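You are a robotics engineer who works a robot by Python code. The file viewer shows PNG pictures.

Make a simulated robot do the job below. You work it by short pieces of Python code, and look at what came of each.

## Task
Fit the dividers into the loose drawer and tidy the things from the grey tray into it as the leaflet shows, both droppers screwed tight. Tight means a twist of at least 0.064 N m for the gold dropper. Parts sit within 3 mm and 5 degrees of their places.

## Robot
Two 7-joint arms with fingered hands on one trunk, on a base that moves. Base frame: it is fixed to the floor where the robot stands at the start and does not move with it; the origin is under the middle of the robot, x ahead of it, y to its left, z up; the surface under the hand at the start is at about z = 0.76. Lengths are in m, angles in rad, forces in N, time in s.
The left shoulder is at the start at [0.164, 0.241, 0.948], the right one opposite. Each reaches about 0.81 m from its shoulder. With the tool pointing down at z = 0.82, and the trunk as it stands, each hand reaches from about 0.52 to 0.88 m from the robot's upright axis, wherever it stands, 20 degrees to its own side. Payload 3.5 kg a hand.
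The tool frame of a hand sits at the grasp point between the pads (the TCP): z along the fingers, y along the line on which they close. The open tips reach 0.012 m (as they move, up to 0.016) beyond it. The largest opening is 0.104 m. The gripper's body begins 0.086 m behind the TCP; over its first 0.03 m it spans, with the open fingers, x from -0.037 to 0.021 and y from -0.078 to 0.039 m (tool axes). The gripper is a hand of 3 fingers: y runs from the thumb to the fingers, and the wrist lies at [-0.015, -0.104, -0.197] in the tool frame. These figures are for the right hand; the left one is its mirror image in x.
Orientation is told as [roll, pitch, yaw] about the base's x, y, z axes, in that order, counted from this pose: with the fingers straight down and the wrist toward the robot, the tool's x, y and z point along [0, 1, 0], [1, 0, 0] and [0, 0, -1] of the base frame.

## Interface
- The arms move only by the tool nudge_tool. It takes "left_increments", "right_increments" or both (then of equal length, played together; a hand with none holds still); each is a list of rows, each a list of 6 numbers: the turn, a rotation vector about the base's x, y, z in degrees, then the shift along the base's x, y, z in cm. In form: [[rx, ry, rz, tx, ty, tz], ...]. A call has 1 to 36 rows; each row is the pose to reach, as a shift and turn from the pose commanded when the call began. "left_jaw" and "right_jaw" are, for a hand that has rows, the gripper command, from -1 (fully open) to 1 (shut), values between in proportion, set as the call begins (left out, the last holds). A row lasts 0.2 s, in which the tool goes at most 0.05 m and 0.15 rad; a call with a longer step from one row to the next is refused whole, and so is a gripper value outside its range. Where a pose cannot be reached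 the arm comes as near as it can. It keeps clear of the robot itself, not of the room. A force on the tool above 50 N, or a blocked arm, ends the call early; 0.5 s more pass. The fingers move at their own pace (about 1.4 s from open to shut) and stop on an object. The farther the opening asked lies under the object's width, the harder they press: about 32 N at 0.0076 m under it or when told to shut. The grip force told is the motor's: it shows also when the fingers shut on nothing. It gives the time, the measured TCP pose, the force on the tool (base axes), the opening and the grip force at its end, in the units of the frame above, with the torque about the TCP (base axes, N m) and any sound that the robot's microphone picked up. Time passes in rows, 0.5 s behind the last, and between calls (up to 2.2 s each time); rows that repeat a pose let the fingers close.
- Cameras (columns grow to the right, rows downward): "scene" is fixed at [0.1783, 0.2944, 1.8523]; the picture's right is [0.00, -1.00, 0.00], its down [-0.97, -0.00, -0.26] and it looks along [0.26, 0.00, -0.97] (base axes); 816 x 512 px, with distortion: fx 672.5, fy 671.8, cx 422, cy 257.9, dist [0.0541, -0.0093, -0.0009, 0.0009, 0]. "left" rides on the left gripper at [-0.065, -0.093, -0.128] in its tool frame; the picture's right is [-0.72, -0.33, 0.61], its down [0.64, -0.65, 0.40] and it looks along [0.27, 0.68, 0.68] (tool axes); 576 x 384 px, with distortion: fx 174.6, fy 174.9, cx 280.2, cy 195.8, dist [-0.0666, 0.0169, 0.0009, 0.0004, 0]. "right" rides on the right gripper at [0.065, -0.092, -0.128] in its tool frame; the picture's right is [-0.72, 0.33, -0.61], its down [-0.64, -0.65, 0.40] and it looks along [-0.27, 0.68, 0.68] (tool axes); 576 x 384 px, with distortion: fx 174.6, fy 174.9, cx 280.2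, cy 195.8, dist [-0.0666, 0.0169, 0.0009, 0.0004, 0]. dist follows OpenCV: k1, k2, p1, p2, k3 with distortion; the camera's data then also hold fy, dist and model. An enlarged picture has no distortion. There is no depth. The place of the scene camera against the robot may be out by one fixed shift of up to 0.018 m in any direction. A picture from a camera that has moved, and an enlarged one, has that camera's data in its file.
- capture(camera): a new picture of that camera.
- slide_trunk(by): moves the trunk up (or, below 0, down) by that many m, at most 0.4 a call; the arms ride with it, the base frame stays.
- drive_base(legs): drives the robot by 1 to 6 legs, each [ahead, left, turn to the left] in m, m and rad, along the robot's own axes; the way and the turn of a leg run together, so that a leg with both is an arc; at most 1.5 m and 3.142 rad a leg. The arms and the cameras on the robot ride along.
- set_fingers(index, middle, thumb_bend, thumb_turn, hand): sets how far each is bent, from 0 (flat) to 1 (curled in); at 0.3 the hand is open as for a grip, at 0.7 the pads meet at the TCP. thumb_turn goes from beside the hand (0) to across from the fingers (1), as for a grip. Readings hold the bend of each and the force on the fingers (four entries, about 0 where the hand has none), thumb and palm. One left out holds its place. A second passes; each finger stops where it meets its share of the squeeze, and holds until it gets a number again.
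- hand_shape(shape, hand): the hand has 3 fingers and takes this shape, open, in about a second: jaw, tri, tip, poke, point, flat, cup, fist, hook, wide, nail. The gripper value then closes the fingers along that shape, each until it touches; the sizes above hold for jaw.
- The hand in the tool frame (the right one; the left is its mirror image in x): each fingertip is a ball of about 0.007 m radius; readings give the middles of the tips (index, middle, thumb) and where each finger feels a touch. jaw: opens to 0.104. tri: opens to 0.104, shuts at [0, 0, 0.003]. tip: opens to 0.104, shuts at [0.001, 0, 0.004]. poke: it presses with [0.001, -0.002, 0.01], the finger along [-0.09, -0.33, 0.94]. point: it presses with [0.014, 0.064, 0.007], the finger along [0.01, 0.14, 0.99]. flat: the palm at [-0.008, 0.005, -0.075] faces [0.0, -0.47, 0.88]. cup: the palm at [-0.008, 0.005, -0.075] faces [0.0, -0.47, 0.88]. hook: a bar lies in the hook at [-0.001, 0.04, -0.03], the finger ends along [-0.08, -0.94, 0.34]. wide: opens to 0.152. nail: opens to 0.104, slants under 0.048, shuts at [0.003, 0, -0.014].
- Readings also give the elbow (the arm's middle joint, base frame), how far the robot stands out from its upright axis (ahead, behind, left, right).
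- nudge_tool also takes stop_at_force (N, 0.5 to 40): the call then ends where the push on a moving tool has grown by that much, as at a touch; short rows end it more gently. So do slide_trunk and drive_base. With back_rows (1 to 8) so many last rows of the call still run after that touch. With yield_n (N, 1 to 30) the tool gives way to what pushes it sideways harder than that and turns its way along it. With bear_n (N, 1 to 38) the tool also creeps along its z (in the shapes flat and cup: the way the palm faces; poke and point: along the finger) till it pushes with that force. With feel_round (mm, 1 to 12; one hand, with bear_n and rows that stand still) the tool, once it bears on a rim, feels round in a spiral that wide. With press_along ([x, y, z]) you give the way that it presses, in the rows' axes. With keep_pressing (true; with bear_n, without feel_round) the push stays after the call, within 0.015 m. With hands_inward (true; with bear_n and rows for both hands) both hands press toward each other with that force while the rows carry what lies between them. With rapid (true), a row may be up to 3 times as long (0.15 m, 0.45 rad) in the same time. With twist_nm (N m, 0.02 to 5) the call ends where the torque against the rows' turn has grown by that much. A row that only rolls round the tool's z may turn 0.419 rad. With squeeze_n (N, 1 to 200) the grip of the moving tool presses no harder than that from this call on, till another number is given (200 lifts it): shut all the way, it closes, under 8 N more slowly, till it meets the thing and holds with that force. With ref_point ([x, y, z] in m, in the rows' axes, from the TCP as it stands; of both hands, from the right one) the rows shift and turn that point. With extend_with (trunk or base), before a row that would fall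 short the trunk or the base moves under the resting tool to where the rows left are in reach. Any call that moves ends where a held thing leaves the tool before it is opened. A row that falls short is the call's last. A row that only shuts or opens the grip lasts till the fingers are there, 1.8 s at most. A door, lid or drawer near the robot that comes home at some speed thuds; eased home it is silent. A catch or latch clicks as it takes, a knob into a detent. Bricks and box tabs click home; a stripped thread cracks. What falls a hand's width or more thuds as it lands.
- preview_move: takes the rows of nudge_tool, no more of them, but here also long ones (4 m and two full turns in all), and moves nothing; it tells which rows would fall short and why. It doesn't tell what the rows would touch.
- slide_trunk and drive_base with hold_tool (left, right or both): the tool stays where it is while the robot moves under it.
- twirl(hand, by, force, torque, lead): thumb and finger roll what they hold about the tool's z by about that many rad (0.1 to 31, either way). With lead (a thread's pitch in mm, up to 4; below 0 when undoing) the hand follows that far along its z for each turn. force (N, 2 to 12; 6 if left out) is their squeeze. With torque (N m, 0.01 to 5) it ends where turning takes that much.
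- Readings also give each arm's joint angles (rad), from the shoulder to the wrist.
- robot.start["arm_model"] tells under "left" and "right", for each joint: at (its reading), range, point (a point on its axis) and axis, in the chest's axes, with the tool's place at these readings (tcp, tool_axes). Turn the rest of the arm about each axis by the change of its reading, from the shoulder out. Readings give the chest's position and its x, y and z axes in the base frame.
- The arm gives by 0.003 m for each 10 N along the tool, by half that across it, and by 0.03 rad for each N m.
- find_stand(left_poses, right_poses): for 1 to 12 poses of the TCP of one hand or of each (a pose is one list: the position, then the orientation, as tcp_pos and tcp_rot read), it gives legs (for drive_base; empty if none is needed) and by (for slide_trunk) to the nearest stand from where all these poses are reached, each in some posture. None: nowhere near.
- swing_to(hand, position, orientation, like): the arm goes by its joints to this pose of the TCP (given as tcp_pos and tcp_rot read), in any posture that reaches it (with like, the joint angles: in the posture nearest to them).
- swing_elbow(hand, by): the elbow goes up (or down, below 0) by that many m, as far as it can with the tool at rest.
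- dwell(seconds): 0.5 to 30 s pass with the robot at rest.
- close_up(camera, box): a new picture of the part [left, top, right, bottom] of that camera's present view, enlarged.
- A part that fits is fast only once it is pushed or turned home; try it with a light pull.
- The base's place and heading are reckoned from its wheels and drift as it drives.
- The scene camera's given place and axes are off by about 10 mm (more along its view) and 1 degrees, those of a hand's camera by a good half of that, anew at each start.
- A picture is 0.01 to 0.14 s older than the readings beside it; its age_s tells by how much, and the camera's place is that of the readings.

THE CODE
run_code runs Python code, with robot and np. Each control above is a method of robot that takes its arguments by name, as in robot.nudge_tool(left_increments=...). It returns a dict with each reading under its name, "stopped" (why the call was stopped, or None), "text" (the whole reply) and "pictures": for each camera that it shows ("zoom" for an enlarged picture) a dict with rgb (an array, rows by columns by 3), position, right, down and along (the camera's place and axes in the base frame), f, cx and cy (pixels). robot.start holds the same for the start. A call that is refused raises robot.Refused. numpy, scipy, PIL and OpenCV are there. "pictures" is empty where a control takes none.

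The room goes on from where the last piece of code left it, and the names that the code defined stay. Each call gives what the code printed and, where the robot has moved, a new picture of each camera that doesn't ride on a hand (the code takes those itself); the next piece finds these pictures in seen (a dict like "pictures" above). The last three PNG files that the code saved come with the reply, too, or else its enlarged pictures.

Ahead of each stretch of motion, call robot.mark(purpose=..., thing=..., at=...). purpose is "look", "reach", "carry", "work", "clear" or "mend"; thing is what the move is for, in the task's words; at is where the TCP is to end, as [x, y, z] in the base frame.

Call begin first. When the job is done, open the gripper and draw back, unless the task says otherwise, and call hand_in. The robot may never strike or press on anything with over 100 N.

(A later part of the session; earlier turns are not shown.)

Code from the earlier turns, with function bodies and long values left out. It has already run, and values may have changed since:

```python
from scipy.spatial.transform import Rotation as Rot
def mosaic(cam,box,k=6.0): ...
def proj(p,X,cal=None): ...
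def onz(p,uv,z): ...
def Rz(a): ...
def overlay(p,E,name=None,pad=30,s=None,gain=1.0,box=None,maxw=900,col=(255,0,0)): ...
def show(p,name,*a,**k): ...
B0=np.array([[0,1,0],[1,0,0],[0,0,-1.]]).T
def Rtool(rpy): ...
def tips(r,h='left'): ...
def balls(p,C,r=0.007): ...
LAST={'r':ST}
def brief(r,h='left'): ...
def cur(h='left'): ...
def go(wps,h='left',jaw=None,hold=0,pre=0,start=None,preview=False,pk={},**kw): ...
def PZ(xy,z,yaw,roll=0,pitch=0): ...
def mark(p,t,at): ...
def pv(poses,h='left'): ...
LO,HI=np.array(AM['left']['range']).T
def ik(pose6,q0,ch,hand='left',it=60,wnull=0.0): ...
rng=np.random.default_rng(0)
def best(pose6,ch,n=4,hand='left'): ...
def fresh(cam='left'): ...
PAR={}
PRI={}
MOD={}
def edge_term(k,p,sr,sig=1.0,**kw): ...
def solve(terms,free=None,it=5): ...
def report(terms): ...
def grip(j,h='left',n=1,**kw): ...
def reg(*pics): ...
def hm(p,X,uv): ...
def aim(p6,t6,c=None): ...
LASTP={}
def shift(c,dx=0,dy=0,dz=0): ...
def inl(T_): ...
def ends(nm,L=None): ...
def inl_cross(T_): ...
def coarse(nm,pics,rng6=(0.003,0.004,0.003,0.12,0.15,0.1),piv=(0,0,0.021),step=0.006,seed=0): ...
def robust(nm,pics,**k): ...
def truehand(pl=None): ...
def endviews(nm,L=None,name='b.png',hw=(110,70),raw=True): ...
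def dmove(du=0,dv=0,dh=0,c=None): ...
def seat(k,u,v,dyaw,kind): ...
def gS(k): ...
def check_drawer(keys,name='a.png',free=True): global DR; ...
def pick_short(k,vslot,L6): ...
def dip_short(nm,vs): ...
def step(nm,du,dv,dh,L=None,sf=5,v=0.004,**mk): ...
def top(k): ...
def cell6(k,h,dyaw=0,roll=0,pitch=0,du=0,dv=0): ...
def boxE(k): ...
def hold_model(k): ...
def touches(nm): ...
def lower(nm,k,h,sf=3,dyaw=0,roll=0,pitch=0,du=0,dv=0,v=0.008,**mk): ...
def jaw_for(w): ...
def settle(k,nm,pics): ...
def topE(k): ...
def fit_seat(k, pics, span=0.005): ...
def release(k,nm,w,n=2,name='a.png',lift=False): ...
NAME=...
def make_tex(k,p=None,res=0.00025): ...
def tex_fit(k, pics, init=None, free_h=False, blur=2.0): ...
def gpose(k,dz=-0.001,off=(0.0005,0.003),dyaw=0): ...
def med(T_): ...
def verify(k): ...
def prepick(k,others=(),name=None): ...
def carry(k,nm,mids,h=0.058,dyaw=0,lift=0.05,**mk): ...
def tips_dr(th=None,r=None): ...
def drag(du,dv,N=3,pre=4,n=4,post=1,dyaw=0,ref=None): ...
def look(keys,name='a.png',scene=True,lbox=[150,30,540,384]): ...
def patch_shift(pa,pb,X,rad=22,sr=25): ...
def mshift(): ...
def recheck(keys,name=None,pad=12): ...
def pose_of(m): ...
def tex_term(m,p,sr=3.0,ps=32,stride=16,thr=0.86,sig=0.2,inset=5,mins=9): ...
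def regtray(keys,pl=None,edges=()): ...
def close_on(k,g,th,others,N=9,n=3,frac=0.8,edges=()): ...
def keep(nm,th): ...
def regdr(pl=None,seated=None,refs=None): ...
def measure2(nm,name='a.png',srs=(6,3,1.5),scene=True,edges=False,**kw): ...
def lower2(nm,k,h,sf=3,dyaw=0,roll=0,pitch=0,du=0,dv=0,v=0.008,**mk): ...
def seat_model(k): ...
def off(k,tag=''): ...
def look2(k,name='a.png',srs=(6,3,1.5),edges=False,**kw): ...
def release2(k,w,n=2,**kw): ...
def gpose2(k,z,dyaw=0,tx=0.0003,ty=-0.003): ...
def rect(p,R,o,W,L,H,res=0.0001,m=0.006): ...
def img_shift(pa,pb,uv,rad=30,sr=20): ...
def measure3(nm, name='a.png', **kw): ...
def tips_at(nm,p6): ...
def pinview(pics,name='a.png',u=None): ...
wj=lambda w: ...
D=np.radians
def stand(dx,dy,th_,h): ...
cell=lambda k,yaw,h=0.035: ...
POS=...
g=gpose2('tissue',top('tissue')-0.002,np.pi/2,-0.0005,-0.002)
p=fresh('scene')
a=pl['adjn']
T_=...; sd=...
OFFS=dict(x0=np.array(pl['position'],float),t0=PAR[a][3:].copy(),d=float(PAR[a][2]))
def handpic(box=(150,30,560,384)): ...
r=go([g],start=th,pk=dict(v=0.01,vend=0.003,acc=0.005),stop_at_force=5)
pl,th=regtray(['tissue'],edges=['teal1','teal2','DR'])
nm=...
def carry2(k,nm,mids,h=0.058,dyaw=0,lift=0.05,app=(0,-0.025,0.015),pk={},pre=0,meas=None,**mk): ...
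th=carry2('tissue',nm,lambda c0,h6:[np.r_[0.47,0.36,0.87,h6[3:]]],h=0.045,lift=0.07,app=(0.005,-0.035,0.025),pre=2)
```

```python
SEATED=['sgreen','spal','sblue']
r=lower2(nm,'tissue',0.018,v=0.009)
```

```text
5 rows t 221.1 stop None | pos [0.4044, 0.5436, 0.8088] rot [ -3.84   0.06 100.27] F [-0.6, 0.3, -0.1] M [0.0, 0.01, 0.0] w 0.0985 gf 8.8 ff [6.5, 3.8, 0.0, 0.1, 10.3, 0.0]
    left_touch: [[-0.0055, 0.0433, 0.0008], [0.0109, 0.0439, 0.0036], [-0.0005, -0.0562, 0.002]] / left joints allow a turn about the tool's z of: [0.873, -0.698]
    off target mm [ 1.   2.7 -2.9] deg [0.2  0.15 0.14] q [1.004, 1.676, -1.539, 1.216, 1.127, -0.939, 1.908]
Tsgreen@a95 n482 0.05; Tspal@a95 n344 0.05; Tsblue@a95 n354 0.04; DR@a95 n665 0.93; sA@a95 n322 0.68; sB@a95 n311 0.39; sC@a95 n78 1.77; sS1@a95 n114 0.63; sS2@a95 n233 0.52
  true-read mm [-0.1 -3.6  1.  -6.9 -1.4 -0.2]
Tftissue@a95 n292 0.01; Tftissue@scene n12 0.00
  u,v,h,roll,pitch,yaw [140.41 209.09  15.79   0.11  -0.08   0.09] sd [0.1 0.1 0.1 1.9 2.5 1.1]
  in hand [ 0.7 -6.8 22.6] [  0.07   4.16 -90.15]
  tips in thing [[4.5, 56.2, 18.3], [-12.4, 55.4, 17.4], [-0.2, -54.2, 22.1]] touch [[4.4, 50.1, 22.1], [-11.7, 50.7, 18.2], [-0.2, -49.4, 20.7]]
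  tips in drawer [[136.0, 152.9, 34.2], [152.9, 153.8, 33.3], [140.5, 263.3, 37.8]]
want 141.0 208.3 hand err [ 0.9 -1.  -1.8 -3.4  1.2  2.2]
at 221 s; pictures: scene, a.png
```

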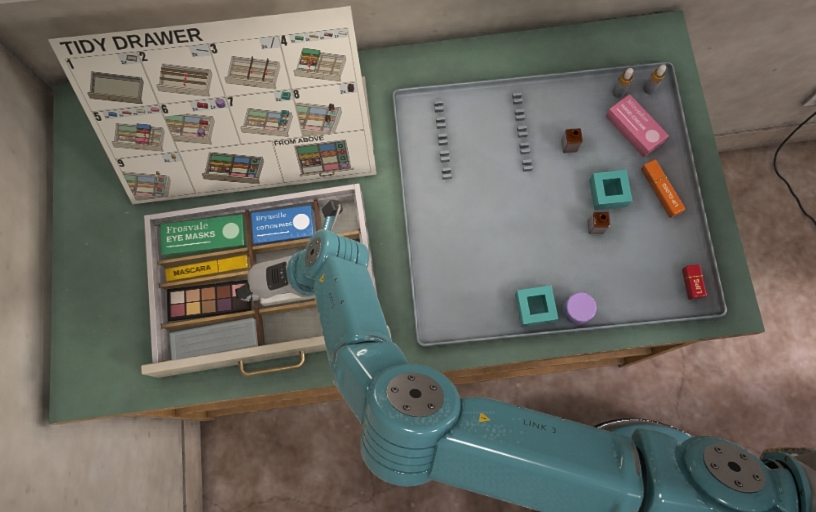

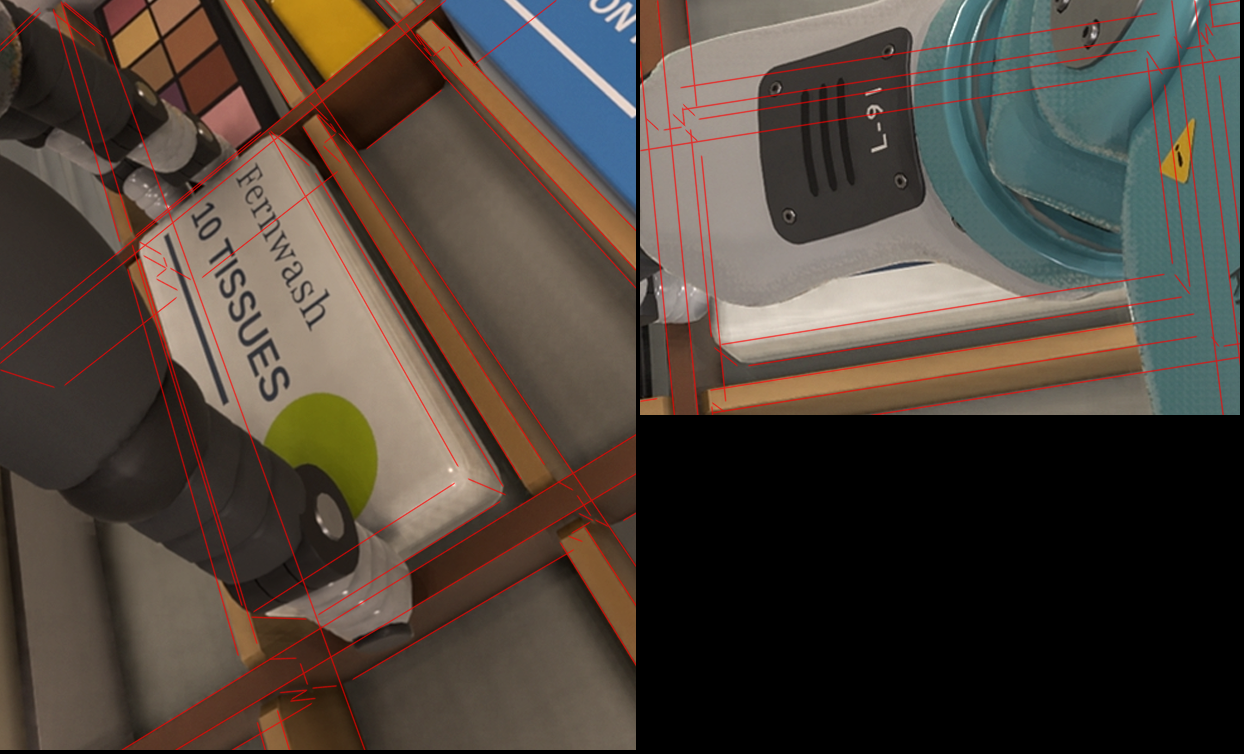

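```python
mark('clear',NAME['tissue'],cur()); r=grip(wj(0.110),n=2); seat_model('tissue'); look2('tissue')
```

```text
t 222.5 stop None | pos [0.4044, 0.5436, 0.809] rot [ -3.84   0.06 100.27] F [-1.4, -0.5, 0.0] M [0.03, -0.02, -0.03] w 0.1055 gf 0.0 ff [0.0, 0.0, 0.1, 0.0, 0.1, 0.0]
    left_mean force: [-0.1, -0.2, -0.01] / right_mean force: [-0.15, -0.12, -0.23] / left joints allow a turn about the tool's z of: [0.873, -0.698]
    tips [[-0.0052, 0.0581, 0.003], [0.0112, 0.0621, 0.002], [-0.001, -0.0631, -0.0003]]
Tsgreen@a96 n482 0.05; Tspal@a96 n320 0.05; Tsblue@a96 n354 0.04; DR@a96 n670 0.93; sA@a96 n321 0.58; sB@a96 n313 0.59; sC@a96 n82 1.61; sS1@a96 n119 0.70; sS2@a96 n233 0.45
  true-read mm [-0.2 -3.9  0.9 -7.2 -1.2 -0.6]
Tstissue@a96 n322 0.02
  tissue left off: du -0.8 dv 2.4 (2.5 mm), 0.5 deg
Tstissue@scene n32 0.01
  tissue scene off: du -0.8 dv 2.9 (3.0 mm), 0.8 deg
  tips in drawer [[136.3, 144.5, 35.9], [152.8, 140.6, 35.7], [140.3, 265.7, 38.9]]
at 223 s; pictures: scene, a.png
```

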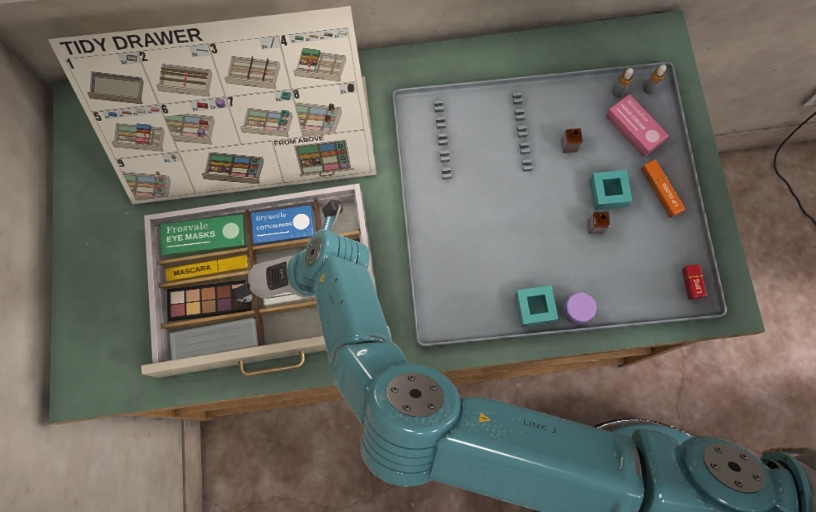

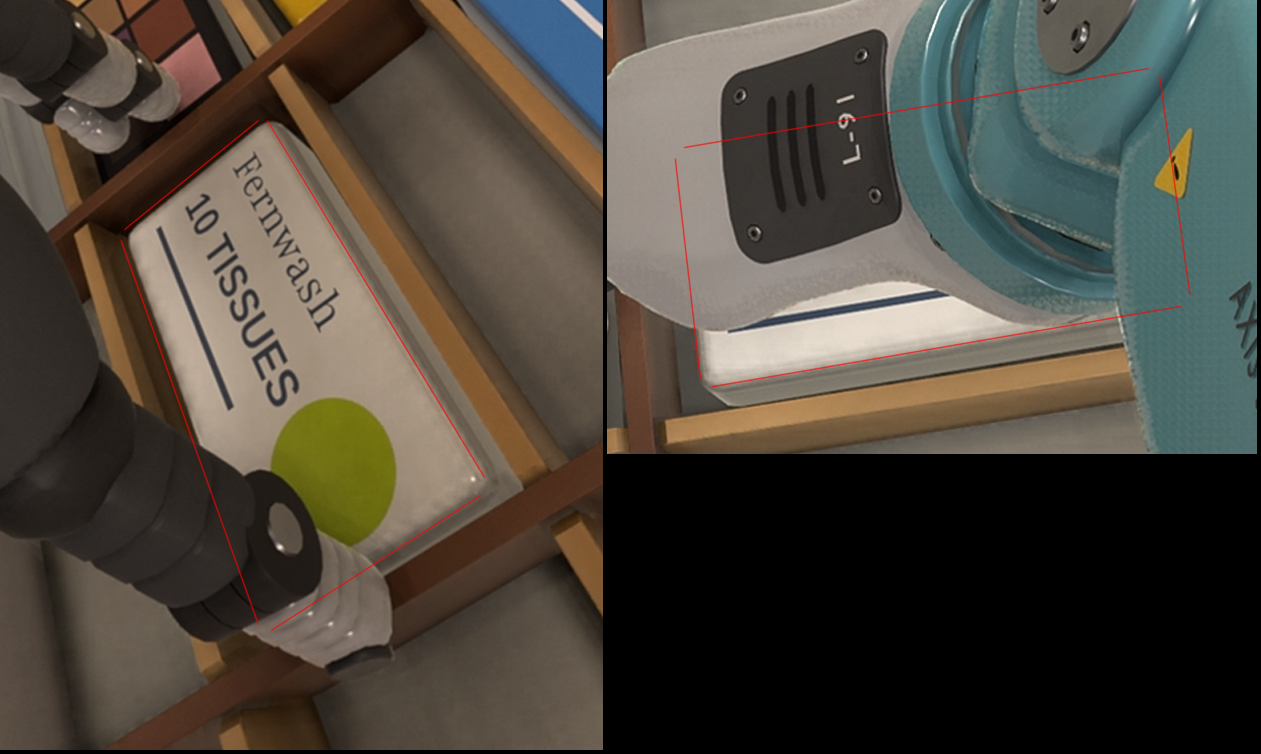

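```python
t=tips_dr(); d=(np.array([140.3,213.0,24+8.8])-t[2])/1000; print(d)
mark('mend',NAME['tissue'],dmove(*d))
r=go([dmove(0,-0.015,0.001),dmove(d[0],d[1]*0.92,d[2]+0.003),dmove(*d)],pk=dict(v=0.016,blend=0.008,vend=0.003))
r=drag(0.001,-0.004,N=3,pre=4,n=4,post=1)
look2('tissue',srs=(4,2,1.5))
```

```text
[ 0.     -0.0527 -0.0061]
5 rows t 224.1 stop None | pos [0.3955, 0.5949, 0.8052] rot [ -3.84   0.06 100.27] F [0.2, -0.2, 0.6] M [0.01, -0.01, 0.02] w 0.107 gf 0.1 ff [0.0, 0.0, 0.0, 0.1, 0.0, 0.1]
    left joints allow a turn about the tool's z of: [0.524, -0.349]
    off target mm [ 0.3 -0.6  2.3] deg [0. 0. 0.] q [0.97, 1.581, -1.573, 0.894, 1.326, -0.806, 1.653]
t 226.0 stop None | pos [0.3939, 0.5985, 0.7975] rot [ -3.9    0.29 100.32] F [0.0, -0.3, 1.9] M [-0.15, -0.07, -0.01] w 0.1083 gf 0.1 ff [0.0, 0.0, 0.1, 0.0, 2.2, 0.0]
    left_touch: [-, -, [0.0, -0.0636, 0.0065]] / left joints allow a turn about the tool's z of: [0.524, -0.349]
   tips [[-0.0062, 0.0578, 0.0026], [0.0112, 0.0621, 0.002], [-0.0015, -0.0635, 0.0009]]
Tsgreen@a97 n482 0.03; Tspal@a97 n270 0.07; Tsblue@a97 n344 0.04; DR@a97 n519 0.95; sA@a97 n257 0.82; sB@a97 n256 0.54; sC@a97 n46 1.54; sS1@a97 n120 1.01; sS2@a97 n91 0.54
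  true-read mm [ 0.8 -4.4  0.9 -6.9 -0.7 -1.4]
Tstissue@a97 n220 0.03
  tissue left off: du -0.6 dv -0.0 (0.6 mm), 0.6 deg
  no match in scene
  tips in drawer [[135.2, 89.6, 24.6], [152.7, 85.4, 23.9], [139.6, 210.9, 26.5]]
at 226 s; pictures: scene, a.png
```

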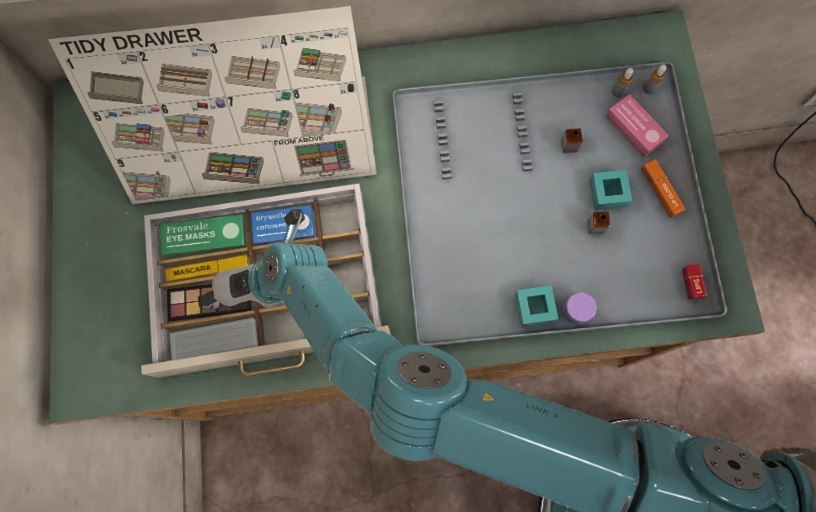

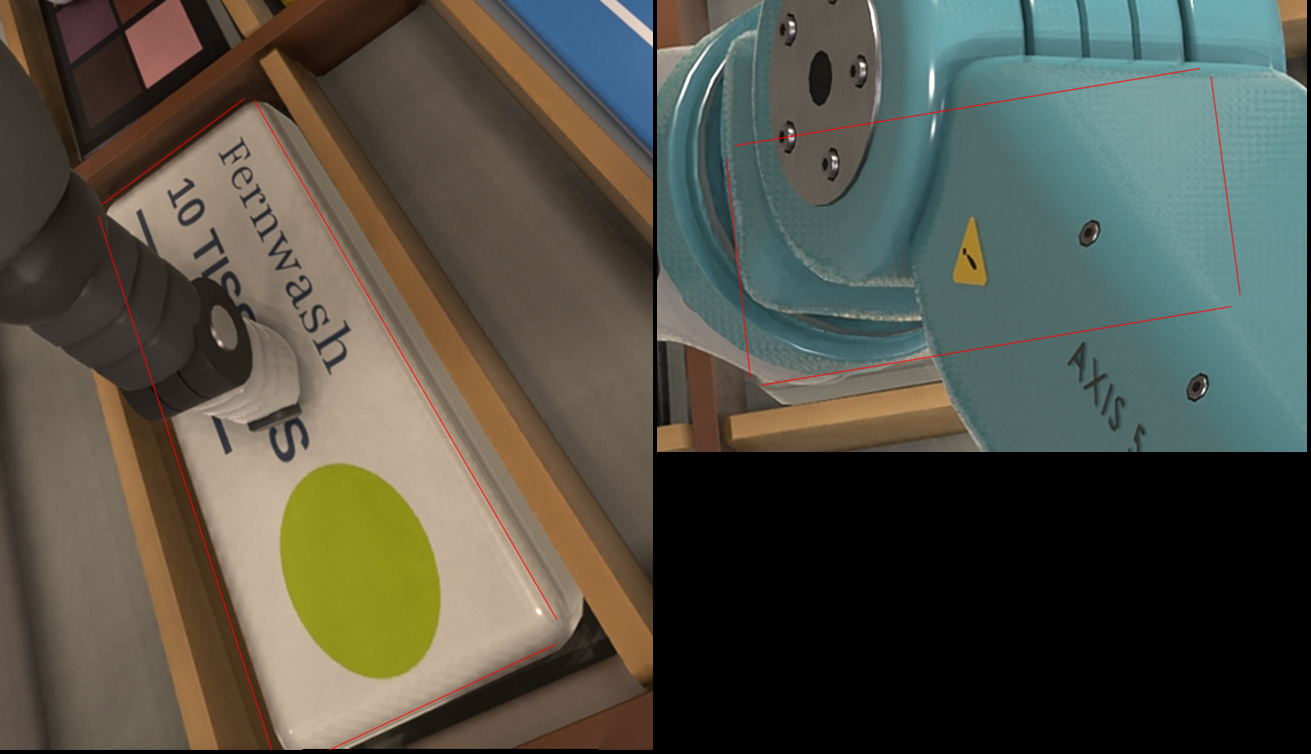

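```python
SEATED.append('stissue')
p=mosaic('scene',[505,50,725,335]); TRAY=p
for k in ('gloss','pink','lips','teal1','teal2','bot1','bot2'):
    old=PAR['p'+k].copy(); PRI['p'+k]=(old.copy(),np.array([.01,.01,.1]))
    for sr in (4,1.5):
        t=tex_term(k,p,sr,mins=5)
        if t: solve([t],free=['p'+k])
    print(k,t and len(t['f']()),((PAR['p'+k]-old)*1000).round(1),PAR['p'+k].round(4),PAR['d'+k])
pd_=mosaic('scene',[600,55,685,135]); show(pd_,'a.png',s=1.6,gain=1.3); print(pd_['rgb'].shape)
```

```text
gloss 120 [-0.1 -0.   1.2] [ 0.5869 -0.0802  2.0226] [0.0214 0.0986 0.0231]
pink 342 [ 0.  -0.  -0.1] [ 0.7006 -0.0425 -0.8989] [0.0449 0.0989 0.0299]
lips 72 [-0.1  0.   0.8] [ 0.4262 -0.1186  1.6915] [0.0214 0.0522 0.0229]
teal1 162 [-0.1 -0.1  0.2] [0.5819 0.0078 0.1154] [0.0552 0.0555 0.0314]
teal2 156 [ 0.  -0.  -0.1] [0.3813 0.1368 0.1618] [0.0554 0.0553 0.0319]
bot1 28 [-0.1 -0.1 -4.1] [0.6695 0.0703 0.0795] [0.0241 0.0259 0.0413]
bot2 30 [ -0.3  -0.7 -17.1] [0.5216 0.0311 0.0841] [0.025  0.0243 0.0425]
(511, 817, 3)
at 226 s; pictures: a.png
```

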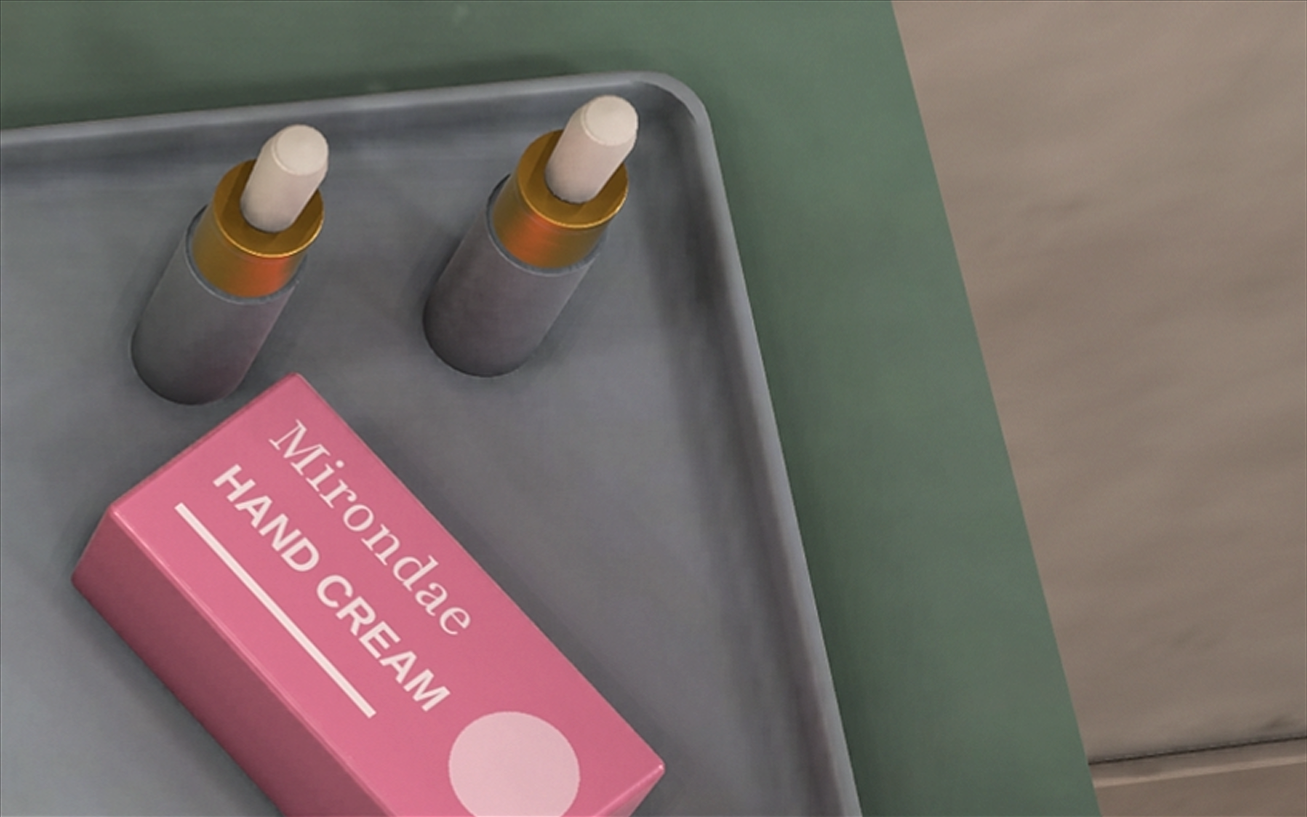

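```python
zt=PAR['zt'][0]
for base,others in (((191,349),[(247,248),(268,208),(276,198),(299,152)]),((483,321),[(548,219),(571,178),(578,168),(608,123)])):
    B=np.ravel(onz(pd_,np.array(base)/1.6,zt)); rad=np.linalg.norm(np.ravel(onz(pd_,(np.array(base)+[59,0])/1.6,zt))-B)
    zs=[]
    for uv in others:
        zz=np.linspace(zt,zt+0.12,241); e=np.linalg.norm(proj(pd_,np.c_[np.tile(B[:2],(241,1)),zz])-np.array(uv)/1.6,axis=1); zs.append((round(zz[e.argmin()]-zt,4),round(e.min(),1)))
    print(B,rad,zs, 'in pink frame',((B[:2]-PAR['ppink'][:2])@Rz(PAR['ppink'][2])[:2,:2]*1000).round(1))
g=gpose2('gloss',top('gloss')-0.001,0,-0.0005,-0.003); c0=cur(); hov=shift(g,dz=0.045)
wps=[(shift(c0,dz=0.012),0.01),shift(c0,dz=0.07),PZ((0.47,0.30),0.89,D(104)),shift(hov,-0.01,0.03,0.04),hov]
rr=go(wps,preview=True,pk=dict(blend=0.03))
print(pv([shift(c0,dz=0.07),PZ((0.47,0.30),0.89,D(104)),hov,g,shift(g,dz=0.09),PZ((0.50,0.25),0.88,D(60)),cell('gloss',10,0.09),cell('gloss',10,0.035)]))
```

```text
[ 0.7732 -0.0199  0.768 ] 0.010933550993158972 [(np.float64(0.037), np.float64(0.7)), (np.float64(0.051), np.float64(0.3)), (np.float64(0.055), np.float64(1.7)), (np.float64(0.07), np.float64(0.8))] in pink frame [27.5 70.9]
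[ 0.7795 -0.0744  0.768 ] 0.010933842630341629 [(np.float64(0.037), np.float64(0.7)), (np.float64(0.051), np.float64(0.8)), (np.float64(0.0545), np.float64(0.4)), (np.float64(0.07), np.float64(0.6))] in pink frame [74.1 41.9]
24 rows: every row is in reach

left hand would fall short: row 8 (row 8: joint 3, 5 at its end (1 is at the shoulder); short by 0.028 m and 0.0 rad; another posture of the arm reaches the last pose; with extend_with the robot looks for a place from which the rows are in reach)
at 226 s; pictures: scene
```

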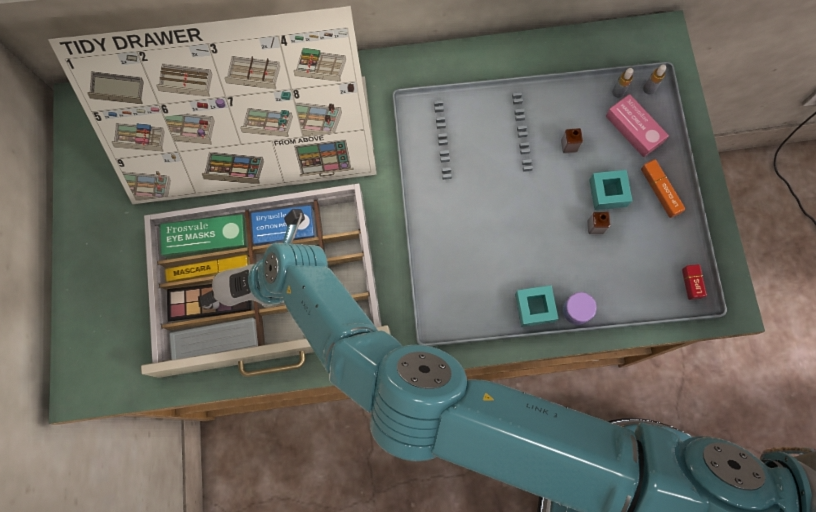

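```python
head=[shift(c0,dz=0.07),PZ((0.47,0.30),0.89,D(104)),hov,g,shift(g,dz=0.09)]
for nme,mid in {'late':[PZ((0.50,0.30),0.88,D(90)),cell('gloss',50,0.09)],'early':[PZ((0.55,0.10),0.88,D(40)),PZ((0.52,0.30),0.88,D(10))],'near':[PZ((0.45,0.2),0.88,D(60)),PZ((0.42,0.42),0.87,D(15))],'low':[PZ((0.52,0.2),0.86,D(50)),PZ((0.47,0.42),0.85,D(12))]}.items():
    print(nme,pv(head+mid+[cell('gloss',10,0.075),cell('gloss',10,0.035)]))
ch=(np.array(LAST['r']['chest position']),np.array(LAST['r']['chest axes']).T); print(ch)
for i in range(10):
    q,e=ik(cell('gloss',10,0.035),np.clip(np.array(LAST['r']['left_joint angles'])+rng.normal(0,0.8,7),LO,HI),ch); print(q.round(2),round(e,4))
```

```text
late left hand would fall short: row 9 (row 9: joint 3, 5 at its end (1 is at the shoulder); short by 0.03 m and 0.0 rad; another posture of the arm reaches the last pose; with extend_with the robot looks for a place from which the rows are in reach) 
early left hand would fall short: row 9 (row 9: joint 3, 5 at its end (1 is at the shoulder); short by 0.027 m and 0.0 rad; another posture of the arm reaches the last pose; with extend_with the robot looks for a place from which the rows are in reach) 
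near left hand would fall short: row 9 (row 9: joint 3, 5 at its end (1 is at the shoulder); short by 0.036 m and 0.0 rad; another posture of the arm reaches the last pose; with extend_with the robot looks for a place from which the rows are in reach) 
low left hand would fall short: row 9 (row 9: joint 3, 5 at its end (1 is at the shoulder); short by 0.036 m and 0.0 rad; another posture of the arm reaches the last pose; with extend_with the robot looks for a place from which the rows are in reach) 
(array([ 0.0482, -0.1959,  1.1594]), array([[ 0.9617,  0.2197,  0.1641],
       [-0.2165,  0.9756, -0.0372],
       [-0.1683,  0.0002,  0.9857]]))
[ 0.55  1.46 -1.17  0.48 -0.22  0.75  1.97] 0.0001
[ 0.46  1.45 -1.05  0.48  2.86 -0.75 -1.15] 0.0014
[-1.15  2.1  -0.77  0.82 -1.62 -0.84  3.  ] 0.4938
[ 0.46  1.45 -1.04  0.48  2.86 -0.75 -1.15] 0.0007
[-0.57 -0.4  -0.79  0.03  2.66 -1.54 -3.  ] 1.2704
[ 0.47  1.45 -1.06  0.48  2.86 -0.75 -1.15] 0.0032
[ 0.14  1.41 -0.45  0.48 -0.62  0.79  2.08] 0.0001
[ 0.12  1.4  -0.38  0.48 -0.67  0.79  2.09] 0.0
[ 0.46  1.45 -1.04  0.48  2.86 -0.75 -1.15] 0.0011
[-1.15  2.1  -0.77  0.82 -1.61 -0.84  3.  ] 0.494
at 226 s; pictures: scene
```

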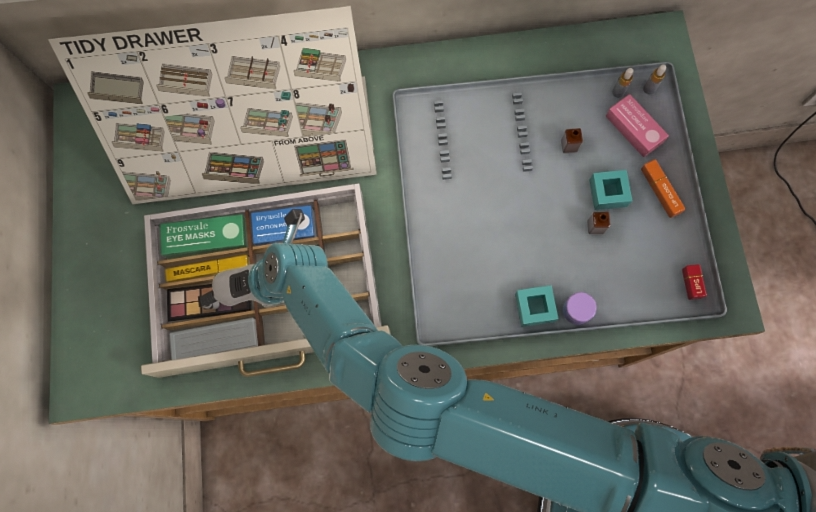

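```python
qnow=np.array(LAST['r']['left_joint angles'])
print(' '*8,' '.join('%7s'%k for k in POS))
for h in (0.2,0.16,0.13,0.1):
    ch=stand(-0.0085,-0.184,-0.218,h); print('%-8s'%h,' '.join('%7.2f'%best(v,ch,n=8)[0] for v in POS.values()))
for h in (0.16,0.13,0.1):
    ch=stand(-0.0085,-0.184,-0.218,h)
    for q0 in ([0.6,1.4,-1.2,0.8,2.3,-0.6,-0.7],[0.9,1.4,-1.6,0.8,2.0,-0.6,-0.2]):
        print(h,ik(cell('gloss',10,0.035),q0,ch)[0].round(2))
    print('  pick',ik(g,[1.2,0.3,-1.5,1.0,0.8,-1.8,2.7],ch))
```

```text
tis97 tis>100  glo116 glo116u  glo>10  pink38 pink>100   lip97  lip97u  lip>10  jar100  jar-80 jar>100 jar>-80   t2_99  t2_-81    t2_9   t2>10    t1_7   t1>10    dr>2
0.2         0.31    0.90    0.16    0.12    0.51    0.59    0.72   -0.78    0.34    0.66   -0.63    0.39    0.66    0.35    0.01    0.34    0.02    0.67    0.61    0.46    0.48
0.16        0.30    0.78    0.05    0.08    0.33    0.45    0.60   -0.78   -0.30    0.54   -0.07    0.28    0.54    0.40   -0.15    0.42   -0.59    0.54    0.48    0.63    0.40
0.13        0.29    0.70    0.01    0.05    0.51    0.35    0.52   -0.64    0.16    0.45   -1.12    0.20    0.45    0.40   -0.27    0.34   -1.06    0.44    0.39    0.71    0.35
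0.1         0.28    0.62   -0.06    0.05    0.61    0.32    0.43   -0.45   -0.04    0.37   -1.23    0.14    0.36    0.38   -0.24   -3.92   -1.54    0.35    0.32    0.72    0.30
0.16 [ 1.25  1.67 -1.79  0.73  2.86 -0.71 -1.1 ]
0.16 [ 1.25  1.67 -1.79  0.73  2.86 -0.71 -1.1 ]
  pick (array([ 1.5882,  0.3094, -1.6206,  1.0419,  1.35  , -2.0071,  2.978 ]), np.float64(0.00018557433522423103))
0.13 [ 1.04  1.76 -1.54  0.81  2.86 -0.73 -1.08]
0.13 [ 1.23  1.76 -1.64  0.81  2.74 -0.74 -1.02]
  pick (array([ 1.7272,  0.3634, -1.7083,  1.178 ,  1.4912, -2.0071,  3.002 ]), np.float64(0.017341226407229203))
0.1 [ 0.99  1.84 -1.45  0.87  2.86 -0.76 -1.06]
0.1 [ 1.27  1.83 -1.56  0.87  2.62 -0.79 -0.95]
  pick (array([ 1.9136,  0.3919, -1.8595,  1.2888,  1.6706, -1.9658,  3.002 ]), np.float64(0.03460021860511119))
at 226 s; pictures: none, as the robot has not moved
```

```python
def tilt(p6,a,b):
    # a: about tool x, b: about tool y (deg)
    T=Rtool(p6[3:])@Rot.from_euler('xy',[a,b],degrees=True).as_matrix(); e=Rot.from_matrix(T@B0.T).as_euler('xyz'); e[2]+=2*np.pi*np.round((p6[5]-e[2])/2/np.pi); return np.r_[p6[:3],e]
def marg(p6,ch,q0s):
    o=(-9,None)
    for q0 in q0s:
        q,e=ik(p6,q0,ch,it=80,wnull=0.5); m=min((q-LO).min(),(HI-q).min()) if e<1e-3 else -e*10
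        if q[5]<0 and m>o[0]: o=(m,q)
    return o
QP=[[1.2,0.3,-1.5,1.0,0.8,-1.8,2.7],[0.9,0.3,-1.0,1.0,0.5,-1.8,2.5]]; QL=[[1.2,1.6,-1.6,0.8,2.3,-0.6,-0.7],[0.6,1.5,-1.0,0.8,2.3,-0.6,-0.7],[1.6,1.6,-2.1,0.8,2.0,-0.7,-0.5]]
for h in (0.2,0.15):
  ch=stand(-0.0085,-0.184,-0.218,h); print('h',h)
  for a in (-10,0,10):
    print(a,' | '.join('%3d: %5.2f %5.2f'%(b,marg(tilt(g,a,b),ch,QP)[0],marg(tilt(cell('gloss',10,0.035),a,b),ch,QL)[0]) for b in (-15,-8,0,8,15)))
for dxy,th_ in (((0.0,-0.14),-0.218),((0.0,-0.184),-0.12),((0.03,-0.184),-0.218),((0.0,-0.1),-0.218)):
    ch=stand(*dxy,th_,0.2); print(dxy,th_,marg(g,ch,QP)[0],marg(cell('gloss',10,0.035),ch,QL))
```

```text
h 0.2
-10 -15: -0.03 -0.21 |  -8:  0.14 -0.01 |   0: -0.04  0.35 |   8: -0.18  0.06 |  15: -0.30  0.21
0 -15: -0.28 -0.31 |  -8: -0.15 -0.16 |   0:  0.15  0.34 |   8:  0.25  0.22 |  15: -0.08  0.42
10 -15: -0.40 -0.56 |  -8:  0.00 -0.31 |   0:  0.03 -0.07 |   8:  0.21  0.57 |  15:  0.31  0.81
h 0.15
-10 -15: -0.57 -0.05 |  -8: -0.13  0.23 |   0:  0.14  0.39 |   8:  0.07  0.48 |  15: -0.14  0.52
0 -15: -0.94 -0.18 |  -8: -0.42  0.23 |   0:  0.03  0.41 |   8:  0.21  0.56 |  15:  0.19  0.66
10 -15: -0.77 -0.34 |  -8: -0.59 -0.17 |   0: -0.09  0.45 |   8:  0.14  0.67 |  15:  0.29  0.82
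(0.0, -0.14) -0.218 0.1510615557382473 (np.float64(0.3415272821948001), array([ 1.6857,  1.7593, -2.1544,  1.0383,  2.5208, -0.4973, -0.87  ]))
(0.0, -0.184) -0.12 0.25701694581707857 (np.float64(0.3592492066603752), array([ 0.6017,  1.4417, -0.9368,  0.6384,  2.5031, -0.7096, -0.9796]))
(0.03, -0.184) -0.218 -0.11869402818999632 (np.float64(0.03267355513742265), array([ 2.1962,  1.7832, -2.533 ,  0.7625,  2.516 , -0.701 , -1.0399]))
(0.0, -0.1) -0.218 -0.03618737759447368 (np.float64(0.44677853596984995), array([ 1.7751,  1.8691, -2.1189,  1.2928,  2.0362, -0.4463, -0.4614]))
at 226 s; pictures: none, as the robot has not moved
```

```python
for a,b in ((0,8),(0,12),(0,15),(4,12)):
    gt=tilt(g,a,b); hd=[shift(c0,dz=0.07),PZ((0.47,0.30),0.89,D(104)),shift(gt,dz=0.045),gt,shift(gt,dz=0.09)]
    print(a,b,pv(hd+[tilt(PZ((0.50,0.25),0.88,D(60)),a,b),tilt(cell('gloss',10,0.08),a,b),tilt(cell('gloss',10,0.035),a,b),tilt(cell('gloss',10,0.02),a,b)]))
print(np.degrees(tilt(g,0,12)[3:]),np.degrees(tilt(cell('gloss',10),0,12)[3:]))
```

```text
0 8 left hand would fall short: row 9 (row 9: joint 3, 5 at its end (1 is at the shoulder); short by 0.008 m and 0.0 rad; another posture of the arm reaches the last pose; with extend_with the robot looks for a place from which the rows are in reach) 
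0 12 left hand would fall short: row 4 (row 4: the arm is stretched; short by 0.033 m and 0.0 rad; another posture of the arm reaches the last pose; with extend_with the robot looks for a place from which the rows are in reach) 
0 15 left hand would fall short: row 3, 4, 5 (row 3: joint 6 at its end (1 is at the shoulder); short by 0.007 m and 0.0 rad; another posture of the arm reaches the last pose; with extend_with the robot looks for a place from which the rows are in reach) 
4 12 every row is in reach 
[ 12.       0.     115.8872] [12.      0.     10.0217]
at 226 s; pictures: scene
```

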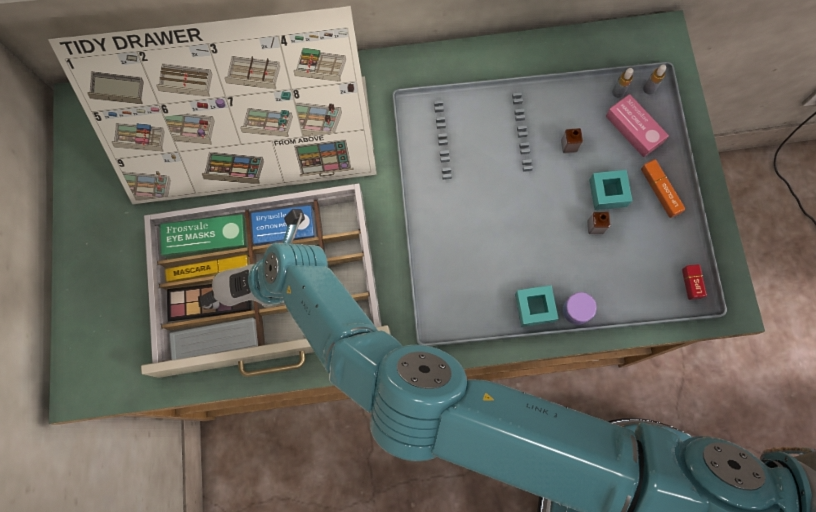

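```python
TA,TB=1,9
g=tilt(gpose2('gloss',top('gloss')-0.0015,0,-0.0005,-0.003),TA,TB); c0=cur(); hov=shift(g,dz=0.045)
wps=[(shift(c0,dz=0.012),0.01),shift(c0,dz=0.07),tilt(PZ((0.47,0.30),0.89,D(104)),0,3),shift(hov,-0.01,0.03,0.04),hov]
rr=go(wps,preview=True,pk=dict(blend=0.03))
print(pv(wps[1:]+[g,shift(g,dz=0.09),tilt(PZ((0.50,0.25),0.88,D(60)),TA,TB),tilt(cell('gloss',10,0.08),TA,TB),tilt(cell('gloss',10,0.035),TA,TB)]))
if 'every row' in rr['text']:
    mark('reach',NAME['gloss'],g)
    r=go(wps,pk=dict(blend=0.03))
    r=robot.hand_shape(shape='jaw',hand='left'); brief(r); print(r['left_fingertips'])
    pl,th=regtray(['gloss','pink'],edges=['teal1','bot1','bot2'])
    overlay(pl,sum([MOD[k][1]() for k in ('gloss','pink','teal1','bot1','bot2','lips')],[])+balls(pl,tips(LAST['r'])),'a.png',maxw=1000,gain=1.3)
    pb=mosaic('scene',[140,195,335,365])
    for m in ('sgreen','smasc','spal','sblue','stissue'):
        for sr in (3,1.5): solve([tex_term(m,pb,sr)],free=[m])
        off(m[1:])
```

```text
24 rows: every row is in reach

every row is in reach 
24 rows t 231.4 stop None | pos [0.5843, -0.0763, 0.8334] rot [  9.11   0.46 116.2 ] F [-0.5, -0.1, 0.0] M [0.0, 0.01, 0.0] w 0.1086 gf 0.0 ff [0.2, 0.0, 0.0, 0.0, 0.0, 0.0]
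    left joints allow a turn about the tool's z of: [2.443, 0.0]
    off target mm [-0.9  1.4 -1.2] deg [ 0.11 -0.53  0.15] q [1.625, 0.105, -2.005, 0.543, 1.73, -1.878, 2.606]
t 232.3 stop None | pos [0.5844, -0.0764, 0.8337] rot [  9.11   0.46 116.2 ] F [-0.3, -0.1, 0.5] M [0.01, -0.02, 0.0] w 0.0981 gf 0.0 ff [0.0, 0.0, 0.0, 0.0, 0.1, 0.0]
[[-0.006, 0.0584, 0.0028], [0.0106, 0.0596, 0.0041], [0.0001, -0.0589, 0.0019]]
Tgloss@a98 n104 0.02; Tpink@a98 n314 0.01; teal1@a98 n127 0.54; bot1@a98 n34 1.70; bot2@a98 n52 1.34
  true-read mm [-1.8 -2.1  0.2 -0.3  3.2 -0.8]
  green  off: du -1.0 dv 1.1 (1.5 mm), -2.1 deg
  masc  off: du 0.0 dv 0.4 (0.4 mm), 1.0 deg
  pal  off: du 0.1 dv -1.5 (1.5 mm), -2.2 deg
  blue  off: du 2.0 dv 0.1 (2.0 mm), -1.3 deg
  tissue  off: du -0.4 dv -0.4 (0.6 mm), 0.6 deg
at 232 s; pictures: scene, a.png
```

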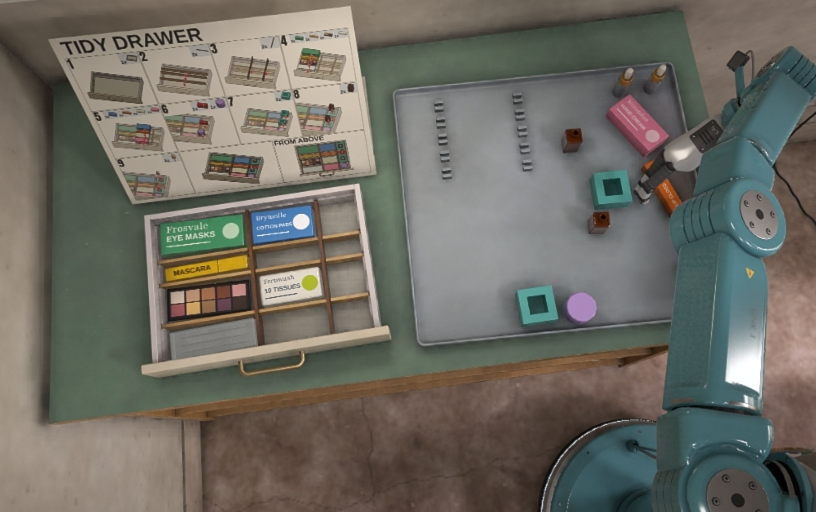

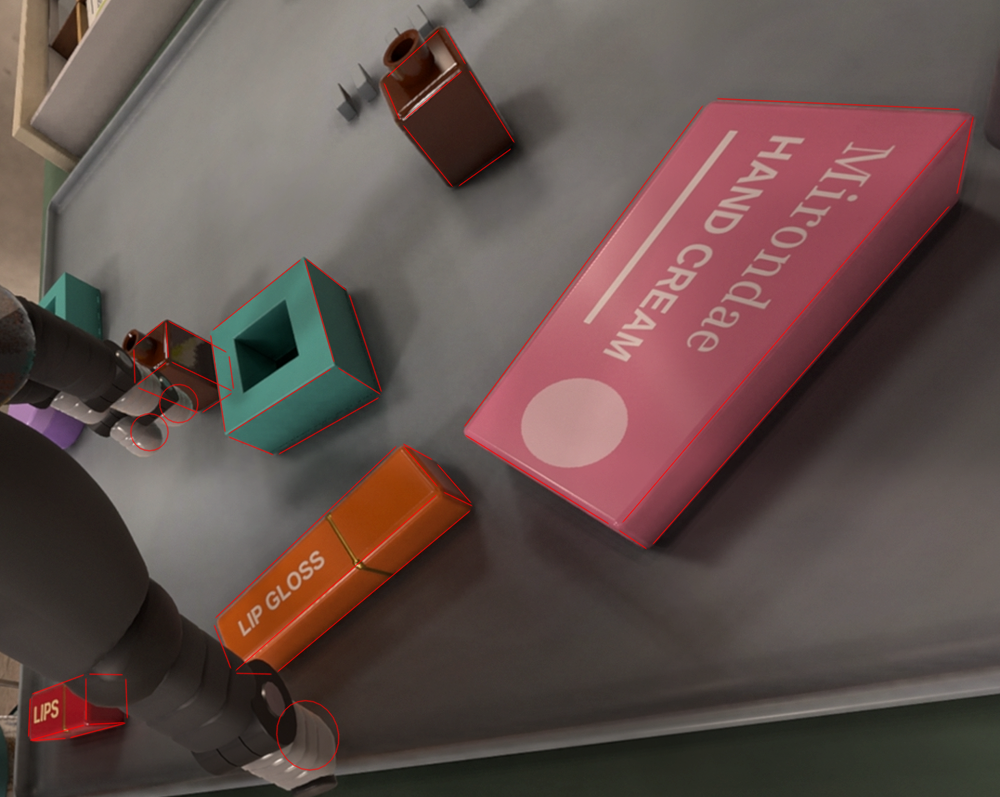

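```python
r=go([shift(g,dz=0.022),g],start=th,jaw=jaw_for(0.036),pk=dict(v=0.01,vend=0.002,acc=0.003,blend=0.005)); print(r['left_fingertips'])
pl,th=regtray(['gloss','pink'],edges=['teal1','bot1']); print('true - wanted',((th-g)*1000).round(1))
if r['stopped'] is None and np.abs(th-g)[:3].max()<0.0035:
    nm=close_on('gloss',g,th,['pink'],edges=['teal1','bot1'],n=5)
overlay(LASTP['l'],MOD['gloss'][1]()+balls(LASTP['l'],tips(LAST['r'])),'a.png',pad=150,maxw=700,gain=1.3)
```

```text
7 rows t 234.1 stop None | pos [0.5866, -0.0754, 0.7935] rot [  8.94   1.2  115.85] F [-0.4, -0.1, 0.5] M [0.04, 0.01, 0.0] w 0.0348 gf 0.0 ff [0.1, 0.1, 0.0, 0.0, 0.0, 0.0]
    left hand out of reach, approached as far as the arm can: row 7 (row 7: the arm is stretched; short by 0.003 m and 0.0 rad) / left joints allow a turn about the tool's z of: [0.0, 0.0]
    off target mm [1.4 2.3 3.9] deg [-0.06  0.22 -0.19] q [1.497, -0.054, -2.114, 0.178, 1.77, -1.819, 2.419]
[[-0.0068, 0.0245, 0.0044], [0.0117, 0.0251, 0.0038], [0.0006, -0.0252, 0.0027]]
Tgloss@a99 n58 0.04; Tpink@a99 n264 0.01; teal1@a99 n105 0.98; bot1@a99 n34 1.87
  true-read mm [-1.5 -3.5  0.4  0.9  0.5 -2.5]
true - wanted [-0.1 -1.2  4.3 -0.2  4.3 -5.8]
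at 234 s; pictures: scene, a.png
```

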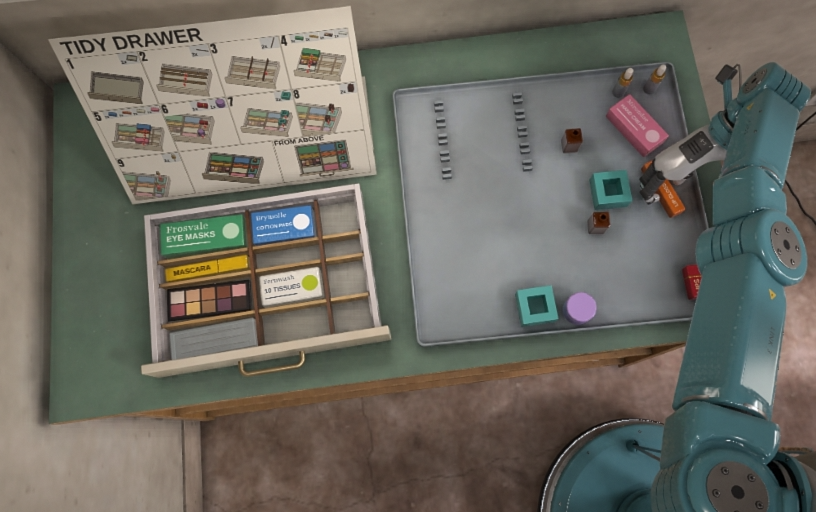

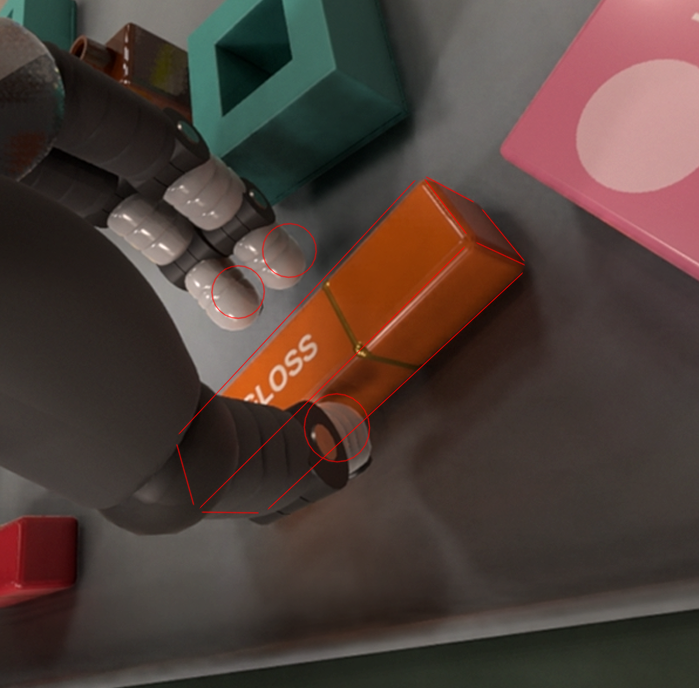

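```python
r=robot.slide_trunk(by=-0.0045); brief(r); print(r['left_joint angles'],r['chest position'])
pl,th=regtray(['gloss','pink'],edges=['teal1','bot1']); print('true - wanted',((th-g)*1000).round(1))
if r['stopped'] is None and np.abs(th-g)[:3].max()<0.0025:
    nm=close_on('gloss',g,th,['pink'],edges=['teal1','bot1'],n=6,frac=0.0)
overlay(LASTP['l'],MOD['gloss'][1]()+balls(LASTP['l'],tips(LAST['r'])),'a.png',pad=150,maxw=700,gain=1.3)
```

```text
t 234.9 stop None | pos [0.5865, -0.076, 0.7889] rot [  8.71   1.2  116.14] F [0.1, 0.2, -0.1] M [-0.04, -0.01, 0.03] w 0.0348 gf 0.1 ff [0.1, 0.0, 0.1, 0.0, 0.1, 0.0]
[1.452, -0.12, -1.089, 0.019, 0.719, -1.843, 2.339] [0.0491, -0.197, 1.1537]
Tgloss@a100 n64 0.24; teal1@a100 n34 3.01; bot1@a100 n26 0.56
  true-read mm [-0.4 -6.4 -0.4  1.1  0.6 -8.1]
true - wanted [ 1.  -4.6 -1.1 -4.   4.3 -6.4]
at 235 s; pictures: scene, a.png
```

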